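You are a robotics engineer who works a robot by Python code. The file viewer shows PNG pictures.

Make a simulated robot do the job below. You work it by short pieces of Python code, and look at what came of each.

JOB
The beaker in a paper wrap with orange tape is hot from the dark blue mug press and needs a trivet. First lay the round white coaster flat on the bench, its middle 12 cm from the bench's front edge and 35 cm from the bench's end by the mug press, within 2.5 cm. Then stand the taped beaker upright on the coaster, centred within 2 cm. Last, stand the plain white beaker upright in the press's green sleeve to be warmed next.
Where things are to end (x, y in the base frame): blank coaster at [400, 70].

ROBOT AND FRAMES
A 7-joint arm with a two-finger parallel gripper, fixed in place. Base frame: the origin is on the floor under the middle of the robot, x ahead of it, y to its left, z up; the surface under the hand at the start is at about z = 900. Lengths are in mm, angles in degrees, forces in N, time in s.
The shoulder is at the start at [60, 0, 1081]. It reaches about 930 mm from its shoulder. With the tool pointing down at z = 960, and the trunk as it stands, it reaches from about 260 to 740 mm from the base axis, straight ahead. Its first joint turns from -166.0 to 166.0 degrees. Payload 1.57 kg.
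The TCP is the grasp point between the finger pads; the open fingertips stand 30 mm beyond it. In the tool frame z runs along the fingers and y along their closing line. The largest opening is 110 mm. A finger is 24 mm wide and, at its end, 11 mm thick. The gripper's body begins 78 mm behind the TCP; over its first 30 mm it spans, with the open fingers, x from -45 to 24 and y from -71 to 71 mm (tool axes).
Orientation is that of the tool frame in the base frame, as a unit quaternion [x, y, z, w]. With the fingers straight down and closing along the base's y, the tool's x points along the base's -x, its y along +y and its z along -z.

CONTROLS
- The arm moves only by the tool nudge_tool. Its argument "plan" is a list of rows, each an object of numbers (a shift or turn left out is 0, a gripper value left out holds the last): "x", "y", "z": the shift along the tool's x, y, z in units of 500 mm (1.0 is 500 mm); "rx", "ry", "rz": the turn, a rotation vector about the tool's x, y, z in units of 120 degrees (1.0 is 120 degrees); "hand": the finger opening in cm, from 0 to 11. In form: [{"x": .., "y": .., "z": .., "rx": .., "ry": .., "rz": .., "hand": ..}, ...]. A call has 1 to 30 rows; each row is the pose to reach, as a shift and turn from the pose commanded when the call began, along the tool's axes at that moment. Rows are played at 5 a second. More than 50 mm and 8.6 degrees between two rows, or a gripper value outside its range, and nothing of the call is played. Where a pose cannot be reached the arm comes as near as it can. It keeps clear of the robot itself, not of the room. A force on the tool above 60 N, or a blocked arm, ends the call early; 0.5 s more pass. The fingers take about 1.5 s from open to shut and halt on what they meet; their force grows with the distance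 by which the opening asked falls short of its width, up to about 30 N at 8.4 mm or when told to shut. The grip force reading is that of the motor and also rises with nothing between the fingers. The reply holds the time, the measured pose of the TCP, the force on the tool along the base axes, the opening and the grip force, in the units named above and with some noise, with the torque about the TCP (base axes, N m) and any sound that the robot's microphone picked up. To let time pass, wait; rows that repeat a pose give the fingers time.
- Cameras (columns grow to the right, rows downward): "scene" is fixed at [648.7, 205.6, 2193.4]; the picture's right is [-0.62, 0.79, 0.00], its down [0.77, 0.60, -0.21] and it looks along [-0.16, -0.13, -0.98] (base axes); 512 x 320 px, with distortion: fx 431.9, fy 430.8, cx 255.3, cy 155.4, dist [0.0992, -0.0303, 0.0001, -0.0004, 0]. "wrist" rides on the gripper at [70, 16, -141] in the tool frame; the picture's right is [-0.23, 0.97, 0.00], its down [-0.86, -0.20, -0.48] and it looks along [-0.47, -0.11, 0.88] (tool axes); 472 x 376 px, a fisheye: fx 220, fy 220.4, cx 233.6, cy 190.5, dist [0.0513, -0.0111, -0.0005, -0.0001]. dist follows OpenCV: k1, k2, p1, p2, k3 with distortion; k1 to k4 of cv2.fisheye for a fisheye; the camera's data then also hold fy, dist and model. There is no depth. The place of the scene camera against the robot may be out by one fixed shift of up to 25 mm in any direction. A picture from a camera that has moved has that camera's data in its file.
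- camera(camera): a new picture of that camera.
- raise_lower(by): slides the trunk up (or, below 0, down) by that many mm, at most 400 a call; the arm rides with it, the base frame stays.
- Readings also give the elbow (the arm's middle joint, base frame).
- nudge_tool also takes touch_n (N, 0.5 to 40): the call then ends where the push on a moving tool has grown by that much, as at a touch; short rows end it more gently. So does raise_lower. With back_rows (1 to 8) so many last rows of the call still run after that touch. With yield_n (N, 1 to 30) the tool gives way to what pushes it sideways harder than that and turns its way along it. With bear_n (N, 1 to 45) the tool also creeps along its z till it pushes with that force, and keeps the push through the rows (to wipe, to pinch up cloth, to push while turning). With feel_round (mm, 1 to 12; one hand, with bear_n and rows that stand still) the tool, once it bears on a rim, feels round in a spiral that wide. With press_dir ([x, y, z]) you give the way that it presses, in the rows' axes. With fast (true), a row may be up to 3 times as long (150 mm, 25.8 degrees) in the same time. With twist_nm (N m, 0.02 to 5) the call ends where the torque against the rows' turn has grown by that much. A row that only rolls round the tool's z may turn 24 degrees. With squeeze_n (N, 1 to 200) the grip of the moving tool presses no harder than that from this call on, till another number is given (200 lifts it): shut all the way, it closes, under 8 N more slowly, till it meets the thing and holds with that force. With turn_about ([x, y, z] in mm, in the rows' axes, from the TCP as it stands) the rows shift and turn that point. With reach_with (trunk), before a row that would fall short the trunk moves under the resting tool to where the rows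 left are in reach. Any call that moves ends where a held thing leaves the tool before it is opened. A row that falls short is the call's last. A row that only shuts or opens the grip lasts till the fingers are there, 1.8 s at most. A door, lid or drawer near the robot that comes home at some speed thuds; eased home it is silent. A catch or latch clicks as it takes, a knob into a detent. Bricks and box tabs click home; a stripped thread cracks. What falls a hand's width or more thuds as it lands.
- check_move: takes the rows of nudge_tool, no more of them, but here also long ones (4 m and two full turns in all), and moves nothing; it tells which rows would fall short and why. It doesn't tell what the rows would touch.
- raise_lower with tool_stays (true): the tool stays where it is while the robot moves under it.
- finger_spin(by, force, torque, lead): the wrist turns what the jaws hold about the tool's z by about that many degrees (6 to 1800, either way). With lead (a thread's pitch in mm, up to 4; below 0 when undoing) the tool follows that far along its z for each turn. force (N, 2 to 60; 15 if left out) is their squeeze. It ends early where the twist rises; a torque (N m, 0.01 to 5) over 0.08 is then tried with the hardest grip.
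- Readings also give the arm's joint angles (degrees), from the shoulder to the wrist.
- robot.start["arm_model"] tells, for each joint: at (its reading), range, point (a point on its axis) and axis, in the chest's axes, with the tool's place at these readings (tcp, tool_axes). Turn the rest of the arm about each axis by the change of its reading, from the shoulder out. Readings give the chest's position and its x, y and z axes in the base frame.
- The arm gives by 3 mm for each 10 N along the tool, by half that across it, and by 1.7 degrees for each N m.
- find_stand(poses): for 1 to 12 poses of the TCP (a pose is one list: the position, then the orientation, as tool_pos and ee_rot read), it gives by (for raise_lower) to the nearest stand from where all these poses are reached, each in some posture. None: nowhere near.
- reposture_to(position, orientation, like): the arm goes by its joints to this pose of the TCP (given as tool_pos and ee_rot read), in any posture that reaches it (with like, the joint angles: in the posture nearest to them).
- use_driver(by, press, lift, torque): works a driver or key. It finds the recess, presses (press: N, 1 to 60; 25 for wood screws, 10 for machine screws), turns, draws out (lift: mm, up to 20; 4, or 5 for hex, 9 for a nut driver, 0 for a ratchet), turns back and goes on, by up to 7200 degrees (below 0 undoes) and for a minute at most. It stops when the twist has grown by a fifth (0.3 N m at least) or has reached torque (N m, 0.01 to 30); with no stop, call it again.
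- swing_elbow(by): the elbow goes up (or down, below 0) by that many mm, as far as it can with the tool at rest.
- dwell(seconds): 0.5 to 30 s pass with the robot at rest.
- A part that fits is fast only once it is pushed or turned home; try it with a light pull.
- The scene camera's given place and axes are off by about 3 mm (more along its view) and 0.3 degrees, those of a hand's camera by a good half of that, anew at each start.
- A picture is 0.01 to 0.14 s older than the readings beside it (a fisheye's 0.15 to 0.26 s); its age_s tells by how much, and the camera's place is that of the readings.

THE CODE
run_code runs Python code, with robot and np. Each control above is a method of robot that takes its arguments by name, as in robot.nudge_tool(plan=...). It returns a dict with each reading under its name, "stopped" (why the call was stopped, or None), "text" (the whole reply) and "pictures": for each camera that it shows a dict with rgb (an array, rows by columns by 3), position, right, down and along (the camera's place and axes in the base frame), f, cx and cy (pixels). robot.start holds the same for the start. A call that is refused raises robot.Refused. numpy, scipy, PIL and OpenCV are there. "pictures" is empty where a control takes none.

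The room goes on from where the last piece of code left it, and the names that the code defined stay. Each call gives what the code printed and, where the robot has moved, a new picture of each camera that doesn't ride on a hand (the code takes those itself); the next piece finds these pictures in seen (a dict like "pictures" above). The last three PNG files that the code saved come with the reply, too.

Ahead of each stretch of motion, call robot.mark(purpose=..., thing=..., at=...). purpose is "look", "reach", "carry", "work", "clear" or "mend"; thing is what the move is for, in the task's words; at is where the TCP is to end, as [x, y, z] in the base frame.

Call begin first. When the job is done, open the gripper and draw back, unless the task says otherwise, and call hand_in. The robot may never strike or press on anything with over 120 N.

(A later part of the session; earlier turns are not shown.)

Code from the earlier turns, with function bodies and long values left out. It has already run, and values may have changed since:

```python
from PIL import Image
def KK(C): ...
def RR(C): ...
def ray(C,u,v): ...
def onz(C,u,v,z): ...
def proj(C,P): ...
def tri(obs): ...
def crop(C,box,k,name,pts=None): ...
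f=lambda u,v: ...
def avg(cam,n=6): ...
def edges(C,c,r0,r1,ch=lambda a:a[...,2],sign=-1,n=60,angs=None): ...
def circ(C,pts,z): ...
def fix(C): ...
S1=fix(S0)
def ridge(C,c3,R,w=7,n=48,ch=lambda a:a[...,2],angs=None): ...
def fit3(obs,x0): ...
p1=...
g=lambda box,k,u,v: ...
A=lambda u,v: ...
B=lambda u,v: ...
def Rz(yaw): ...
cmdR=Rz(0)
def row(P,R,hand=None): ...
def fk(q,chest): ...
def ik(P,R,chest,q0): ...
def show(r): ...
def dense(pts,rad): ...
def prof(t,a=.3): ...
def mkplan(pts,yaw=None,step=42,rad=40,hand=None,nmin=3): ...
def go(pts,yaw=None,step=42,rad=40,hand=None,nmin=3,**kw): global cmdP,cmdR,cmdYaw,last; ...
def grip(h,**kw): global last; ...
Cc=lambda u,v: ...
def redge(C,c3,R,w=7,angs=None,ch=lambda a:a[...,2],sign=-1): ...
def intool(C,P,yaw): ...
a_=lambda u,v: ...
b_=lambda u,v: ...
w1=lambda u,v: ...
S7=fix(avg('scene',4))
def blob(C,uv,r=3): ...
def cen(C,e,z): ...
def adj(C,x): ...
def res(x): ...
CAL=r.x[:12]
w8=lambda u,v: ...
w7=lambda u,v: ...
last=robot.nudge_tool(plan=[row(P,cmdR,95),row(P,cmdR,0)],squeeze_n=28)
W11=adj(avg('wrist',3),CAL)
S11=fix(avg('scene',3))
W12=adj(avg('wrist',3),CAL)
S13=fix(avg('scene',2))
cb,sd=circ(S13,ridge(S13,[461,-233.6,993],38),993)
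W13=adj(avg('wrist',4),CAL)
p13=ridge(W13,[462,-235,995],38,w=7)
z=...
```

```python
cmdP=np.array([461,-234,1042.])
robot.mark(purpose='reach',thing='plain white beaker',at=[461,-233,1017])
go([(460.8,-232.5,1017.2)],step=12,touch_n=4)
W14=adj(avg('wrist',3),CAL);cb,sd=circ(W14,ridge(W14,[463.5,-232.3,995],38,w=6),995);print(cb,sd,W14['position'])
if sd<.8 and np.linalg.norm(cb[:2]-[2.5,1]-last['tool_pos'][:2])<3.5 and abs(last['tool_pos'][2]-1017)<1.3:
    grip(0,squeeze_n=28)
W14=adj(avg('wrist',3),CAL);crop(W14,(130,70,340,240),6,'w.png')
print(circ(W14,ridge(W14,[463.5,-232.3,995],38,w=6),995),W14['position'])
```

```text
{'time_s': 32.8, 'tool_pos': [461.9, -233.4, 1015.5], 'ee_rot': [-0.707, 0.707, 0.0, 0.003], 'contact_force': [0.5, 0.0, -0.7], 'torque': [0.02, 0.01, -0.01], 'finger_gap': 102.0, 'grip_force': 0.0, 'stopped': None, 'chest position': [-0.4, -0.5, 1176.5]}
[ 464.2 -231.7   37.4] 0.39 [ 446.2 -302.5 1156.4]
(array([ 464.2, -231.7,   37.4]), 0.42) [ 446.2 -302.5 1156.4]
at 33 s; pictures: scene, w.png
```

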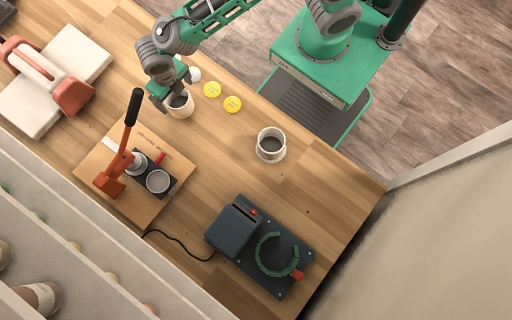

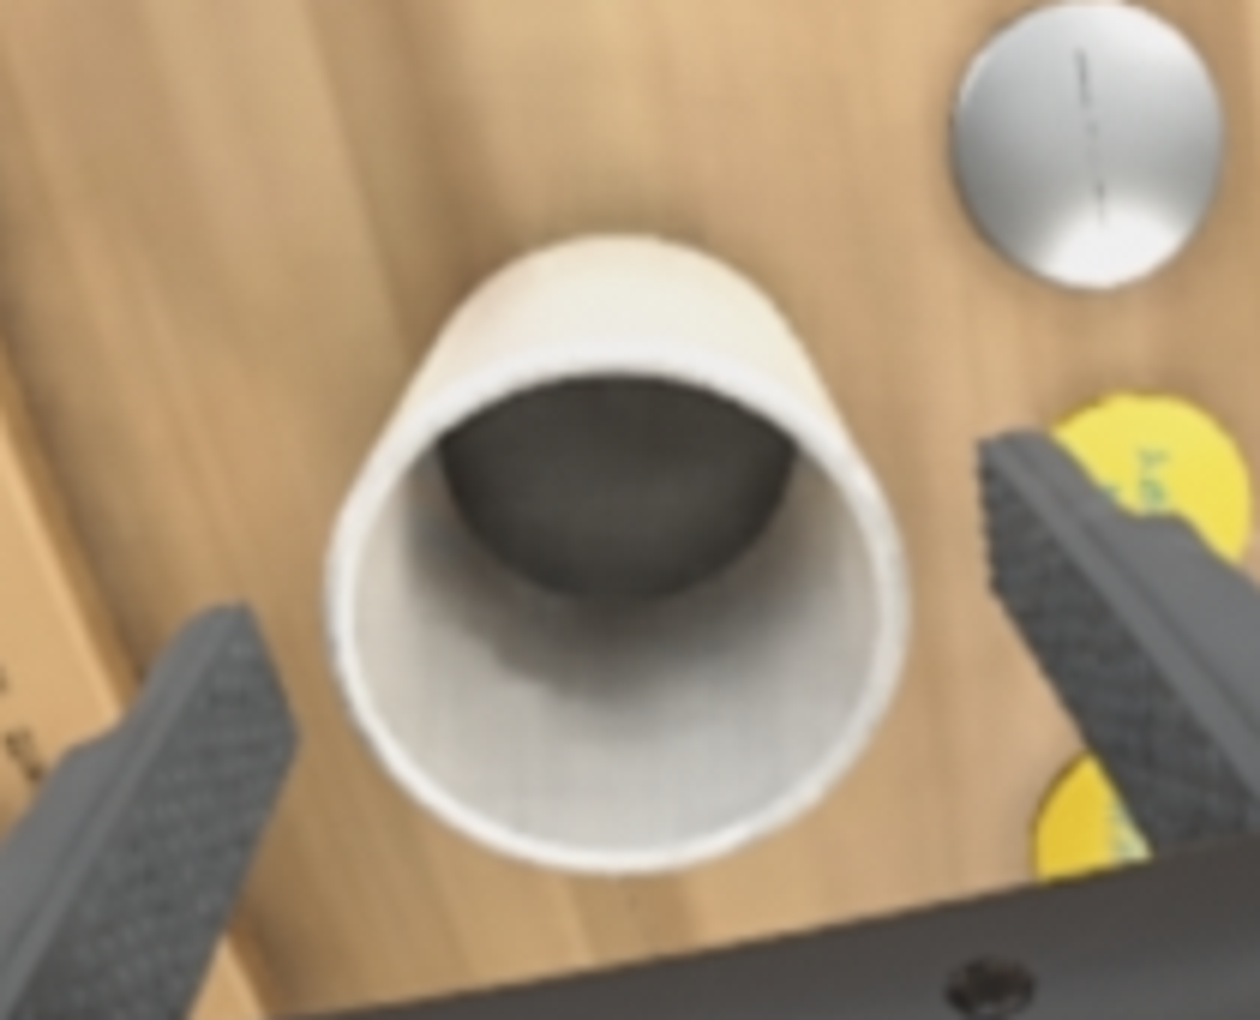

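```python
P=cmdP+[1,.7,1.4]
last=robot.nudge_tool(plan=[row(P,cmdR,95),row(P,cmdR,0)],squeeze_n=28);cmdP=P;show(last)
W15=adj(avg('wrist',3),CAL);crop(W15,(130,70,340,240),6,'w.png')
print(circ(W15,ridge(W15,[464,-232,995],38,w=5),995),W15['position'])
```

```text
{'time_s': 34.2, 'tool_pos': [461.8, -231.6, 1019.5], 'ee_rot': [0.707, -0.707, 0.0, -0.002], 'contact_force': [0.8, -0.6, 0.4], 'torque': [-0.05, 0.01, -0.04], 'finger_gap': 79.5, 'grip_force': 30.0, 'stopped': None, 'chest position': [-0.4, -0.5, 1176.5]}
(array([ 463.1, -231.9,   38.2]), 0.63) [ 446.2 -302.7 1160.8]
at 34 s; pictures: scene, w.png
```

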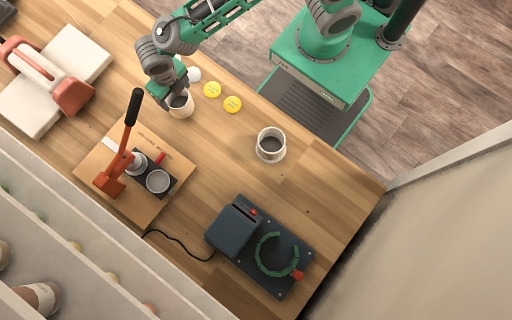

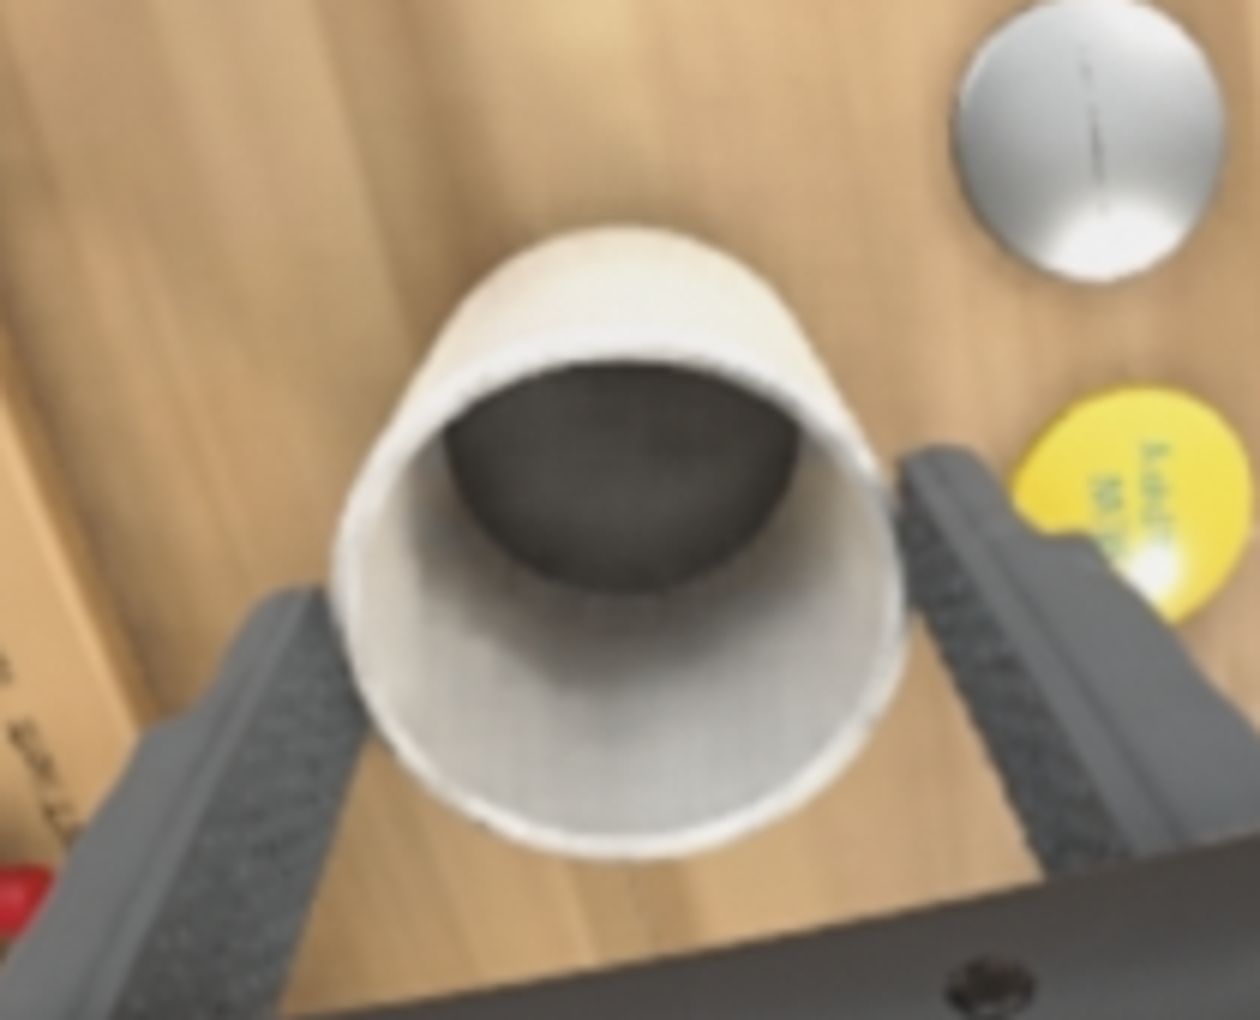

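```python
robot.mark(purpose='carry',thing='plain white beaker',at=[641,269,1041])
go([cmdP+[0,0,25]],step=12)
W16=adj(avg('wrist',3),CAL);crop(W16,(130,70,340,240),6,'w.png')
z=last['tool_pos'][2]-24.5;print(circ(W16,ridge(W16,[464,-232,z],38,w=5),z),W16['position'])
Sa=adj(S1,CAL);n=np.cross(ray(W13,*f(88,820)),ray(W13,*f(66,990)))
for p in [(414,275),(390,372),(366,450)]:
    d=ray(Sa,*f(*p));print('badge lever',Sa['position']+d*np.dot(W13['position']-Sa['position'],n)/np.dot(d,n))
```

```text
{'time_s': 35.3, 'tool_pos': [463.1, -232.4, 1043.4], 'ee_rot': [0.707, -0.707, 0.0, -0.001], 'contact_force': [-0.8, 0.4, -3.3], 'torque': [0.0, -0.01, -0.01], 'finger_gap': 79.5, 'grip_force': 30.2, 'stopped': None, 'chest position': [-0.2, -0.6, 1176.5]}
(array([ 464.6, -229.8,   38.5]), 0.71) [ 447.8 -301.5 1186.3]
badge lever [ 543.9 -233.5 1204.8]
badge lever [ 614.4 -218.  1151.9]
badge lever [ 677.6 -220.9 1072. ]
at 35 s; pictures: scene, w.png
```

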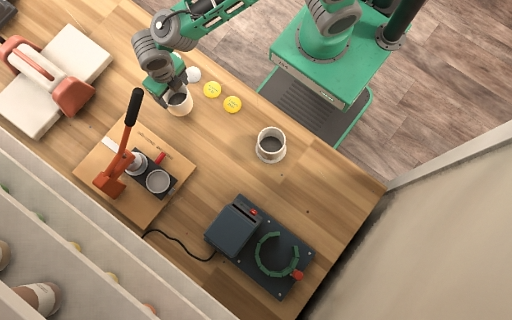

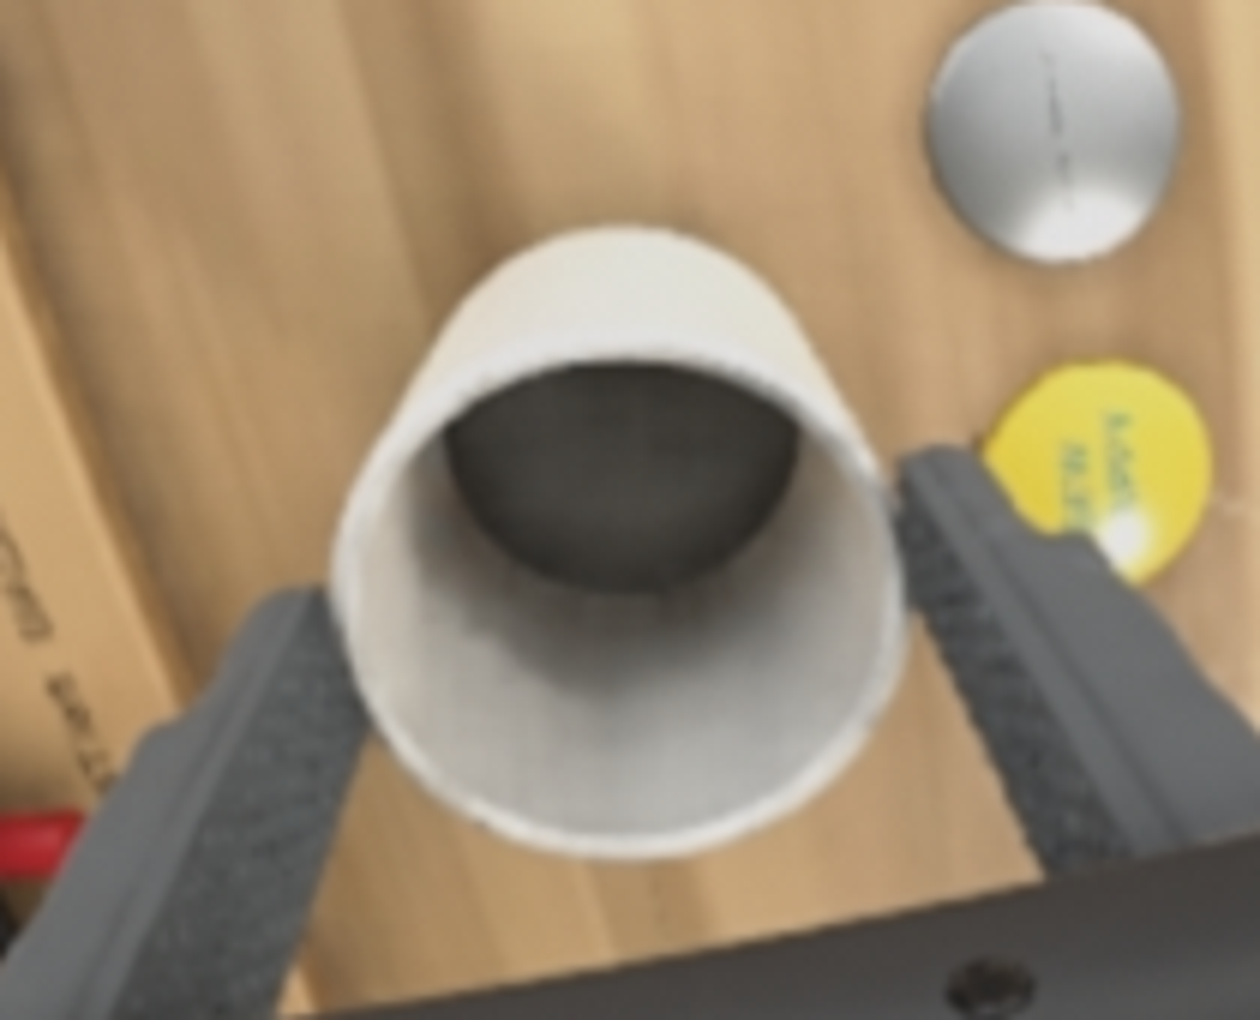

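```python
pts_=[(455,-125,1052),(505,15,1148),(520,269,1148),(641.8,269,1148)]
plan,P,_=mkplan(pts_,step=36,rad=[50,60,90]);print(len(plan),np.linalg.norm(np.diff(P,axis=0),axis=1).max());print(P)
chk=robot.check_move(plan=plan)['text'];print(chk)
assert 'every row' in chk
robot.mark(purpose='carry',thing='plain white beaker',at=[642,269,1041])
go(pts_,step=36,rad=[50,60,90])
if not last['stopped']: cmdP=np.array(pts_[-1],float)
W17=adj(avg('wrist',3),CAL);crop(W17,(130,70,340,240),6,'w.png')
z=last['tool_pos'][2]-24.5;print(circ(W17,ridge(W17,[643,270,z],38,w=5),z),W17['position'])
```

```text
23 34.56842543822675
[[ 461.5 -227.8 1043.9]
 [ 460.8 -216.2 1044.8]
 [ 459.6 -197.7 1046.3]
 [ 458.1 -173.1 1048.2]
 [ 457.9 -144.  1053. ]
 [ 461.6 -113.2 1063.5]
 [ 469.6  -84.2 1080. ]
 [ 479.3  -56.9 1098.7]
 [ 489.1  -29.5 1117.4]
 [ 497.7   -0.  1133.3]
 [ 504.1   32.3 1143.5]
 [ 507.9   66.3 1147.8]
 [ 510.1  100.8 1148. ]
 [ 512.1  135.3 1148. ]
 [ 514.1  169.8 1148. ]
 [ 518.2  204.1 1148. ]
 [ 531.7  235.4 1148. ]
 [ 555.8  257.1 1148. ]
 [ 583.5  266.7 1148. ]
 [ 608.   268.9 1148. ]
 [ 626.5  269.  1148. ]
 [ 638.   269.  1148. ]
 [ 641.8  269.  1148. ]]
every row is in reach
{'time_s': 40.3, 'tool_pos': [641.2, 267.5, 1147.3], 'ee_rot': [0.707, -0.707, 0.0, -0.001], 'contact_force': [0.4, 1.1, -2.3], 'torque': [0.0, -0.01, 0.0], 'finger_gap': 79.5, 'grip_force': 29.8, 'stopped': None, 'chest position': [-0.2, -0.4, 1176.5]}
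(array([643.4, 268.1,  38.2]), 1.22) [ 626.6  197.6 1289. ]
at 40 s; pictures: scene, w.png
```

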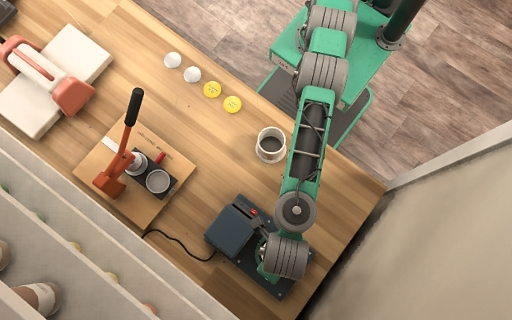

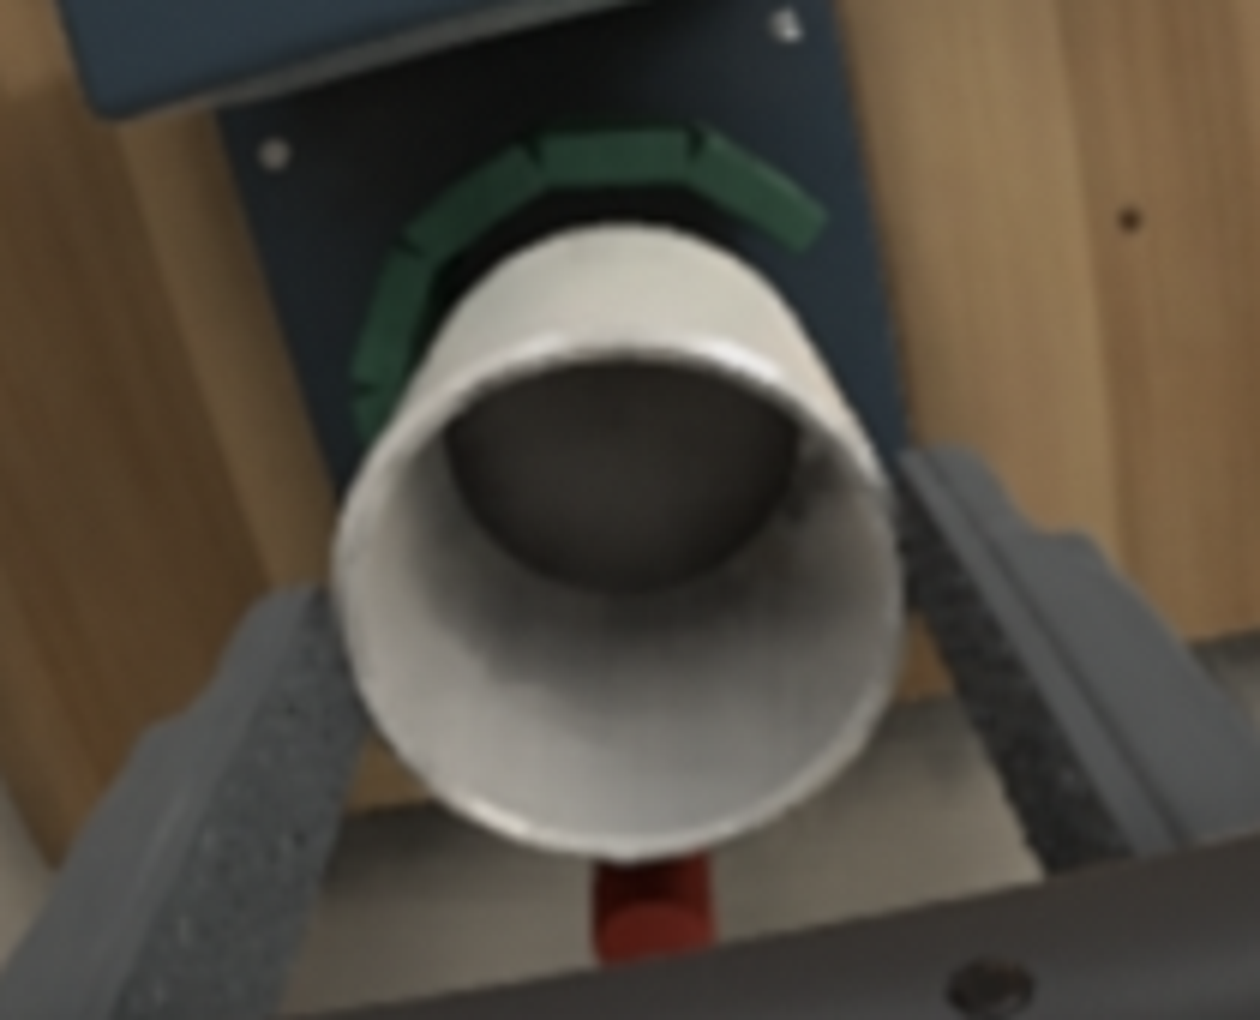

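```python
robot.mark(purpose='carry',thing='plain white beaker',at=[642,269,1041])
go([(642,269.8,1052)],step=20)
assert not last['stopped'] and last['contact_force'][2]<0
cmdP=np.array([642,269.8,1052.])
go([(642,269.8,1036)],step=4,touch_n=3)
W18=adj(avg('wrist',3),CAL);crop(W18,(130,70,340,240),6,'w.png')
print(circ(W18,ridge(W18,[643,270,1017],38,w=5),1017),W18['position'])
```

```text
{'time_s': 42.1, 'tool_pos': [640.5, 269.2, 1051.5], 'ee_rot': [-0.707, 0.707, 0.0, 0.001], 'contact_force': [-0.8, -0.1, -2.5], 'torque': [-0.02, 0.01, 0.04], 'finger_gap': 79.5, 'grip_force': 30.4, 'stopped': None, 'chest position': [-0.2, -0.3, 1176.5]}
{'time_s': 43.9, 'tool_pos': [641.0, 270.7, 1042.2], 'ee_rot': [0.707, -0.707, 0.0, -0.001], 'contact_force': [-0.6, 0.0, -1.3], 'torque': [0.0, 0.04, 0.01], 'finger_gap': 79.5, 'grip_force': 28.9, 'stopped': "stopped in row 6: the force on the tool changed by as much as was asked; the commanded pose now lies on the row's line, as far along as the tool got", 'chest position': [-0.3, -0.4, 1176.5]}
resync [ 642.   269.8 1036. ]
(array([642.7, 270.1,  37.7]), 0.93) [ 626.7  199.9 1182. ]
at 44 s; pictures: scene, w.png
```

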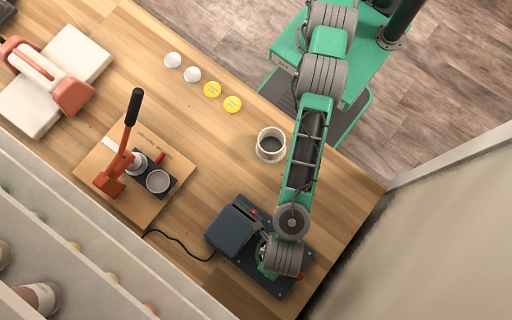

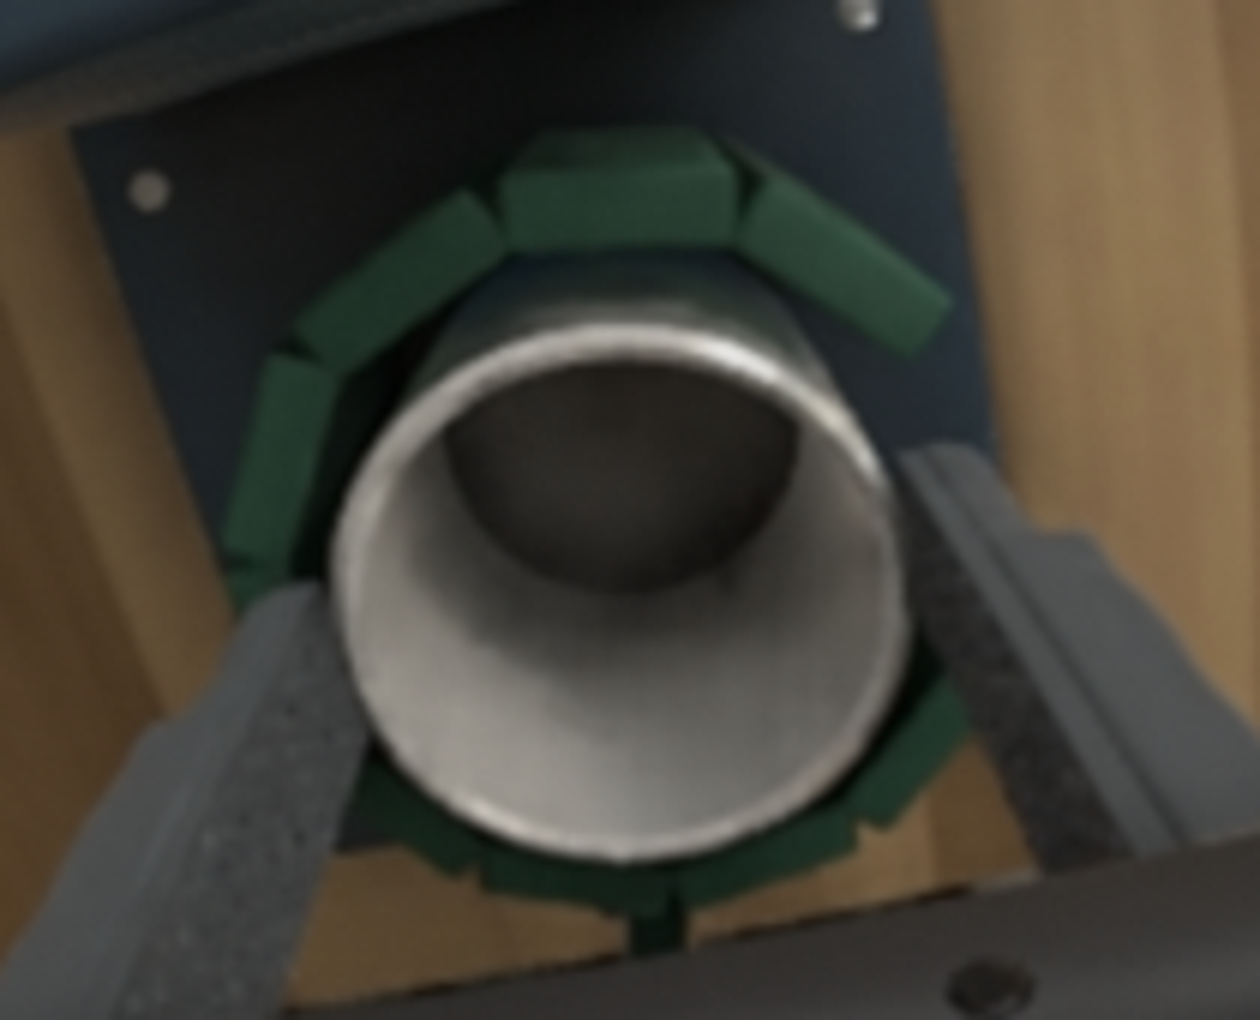

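```python
robot.mark(purpose='clear',thing='plain white beaker',at=[520,262,1150])
grip(102)
assert last['finger_gap']>98
go([(641,270.5,1110),(520,262,1150)],step=36,rad=45)
SF=fix(avg('scene',5));SFa=adj(SF,CAL);WF=adj(avg('wrist',3),CAL)
print('plain',circ(SFa,ridge(SFa,[643,270,1017],38),1017),'earlier taped',circ(Sa,p1,1017))
print('taped',circ(SFa,ridge(SFa,[400,71,1001],38,w=5),1001))
print('coaster',circ(SFa,redge(SFa,[400,71,906],47,5,angs=np.arange(-60,120,5)),906),circ(adj(S7,CAL),redge(S7,[400,70,906],46,8),906))
Image.fromarray(SF['rgb']).resize((1536,960),Image.LANCZOS).save('s.png')
Image.fromarray(WF['rgb']).resize((1416,1128),Image.LANCZOS).save('w.png')
```

```text
{'time_s': 44.6, 'tool_pos': [641.1, 270.9, 1042.2], 'ee_rot': [0.707, -0.707, 0.0, -0.002], 'contact_force': [-0.1, 0.1, -0.3], 'torque': [-0.02, 0.0, 0.03], 'finger_gap': 101.7, 'grip_force': 0.0, 'stopped': None, 'chest position': [-0.4, -0.4, 1176.5]}
{'time_s': 46.5, 'tool_pos': [519.7, 261.1, 1148.0], 'ee_rot': [0.707, -0.707, 0.0, -0.002], 'contact_force': [-0.1, 0.4, -0.4], 'torque': [-0.02, 0.0, 0.0], 'finger_gap': 101.7, 'grip_force': 0.1, 'stopped': None, 'chest position': [-0.3, -0.3, 1176.5]}
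plain (array([644.5, 269.3,  38.1]), 0.26) earlier taped (array([643.3, 268.8,  38. ]), 0.29)
taped (array([399.7,  67.9,  38. ]), 0.35)
coaster (array([399.4,  69.9,  47.7]), 0.43) (array([400.7,  70.3,  47. ]), 0.39)
at 47 s; pictures: scene, s.png, w.png
```

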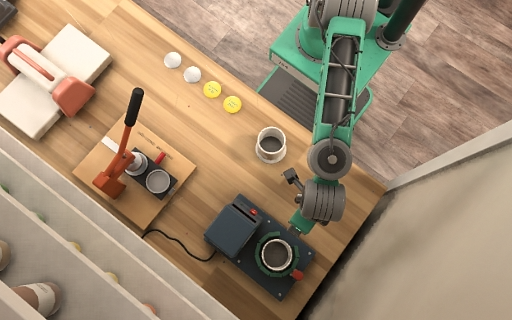

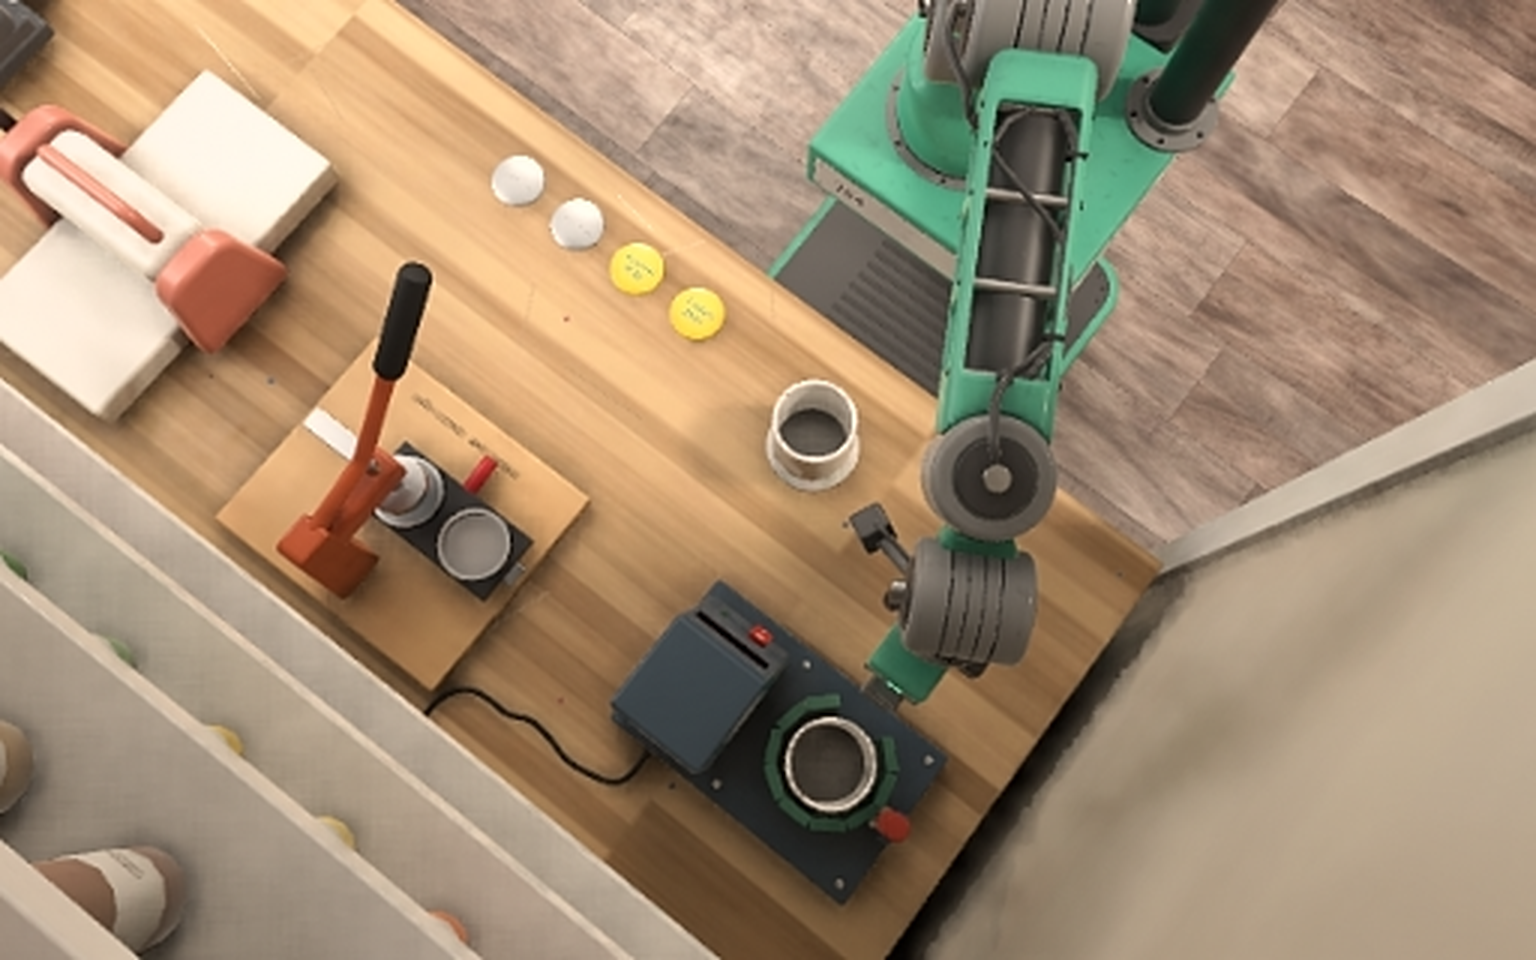

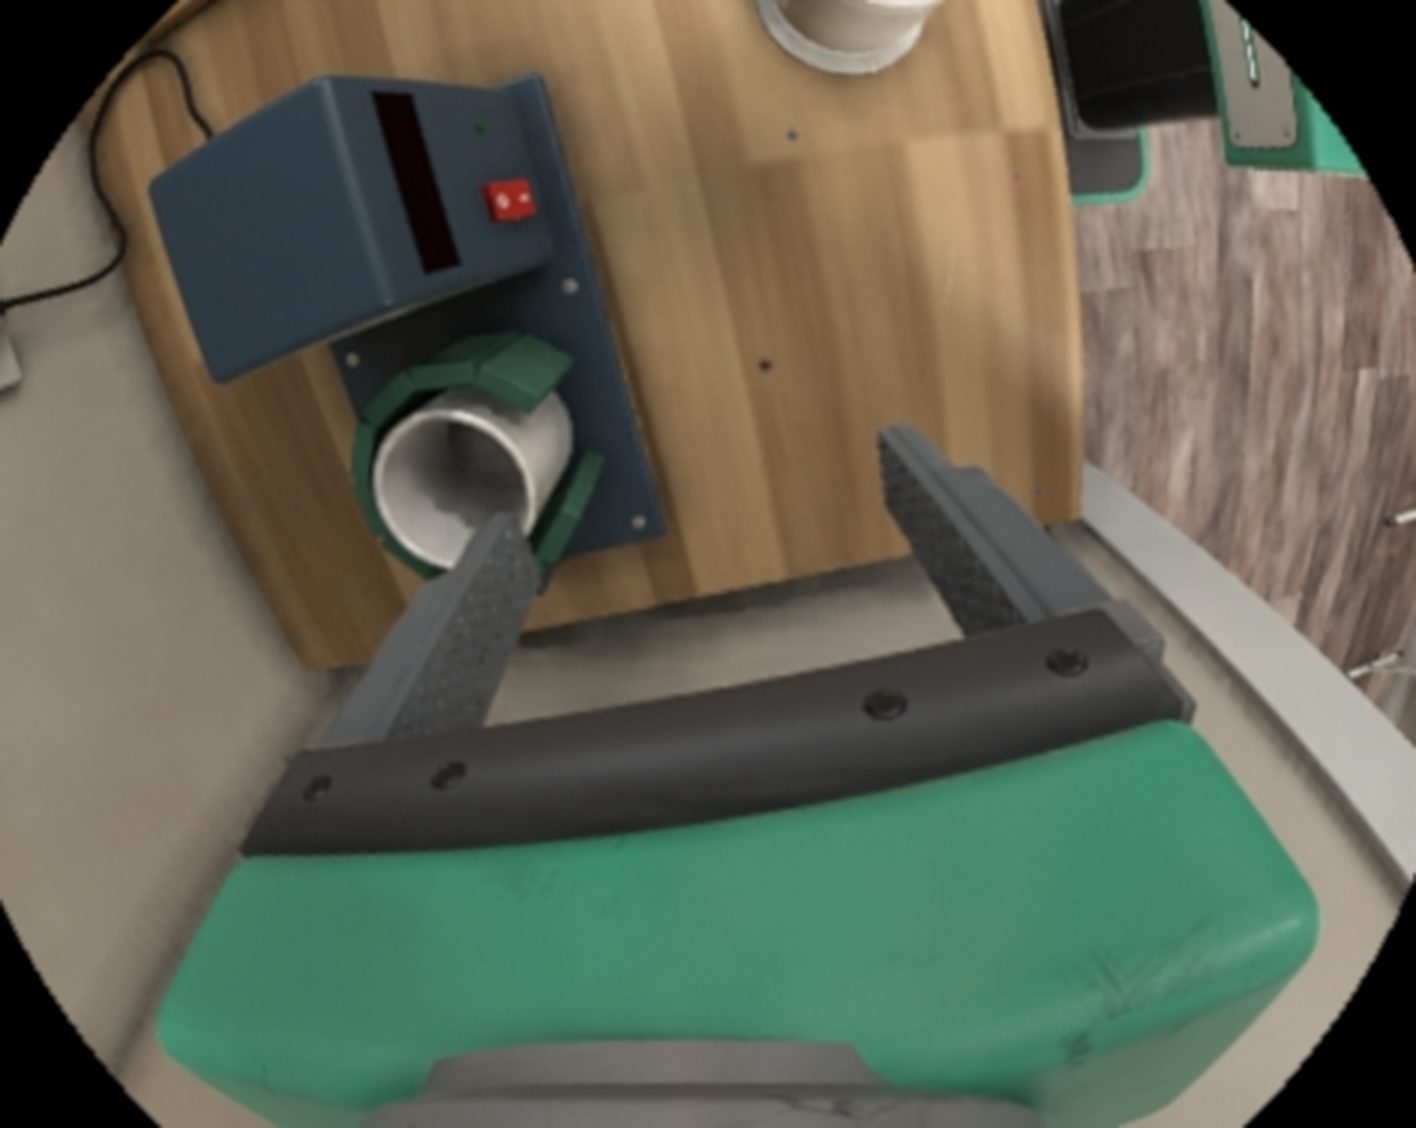

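Request:
hand_in()

```text
Handed in.
```

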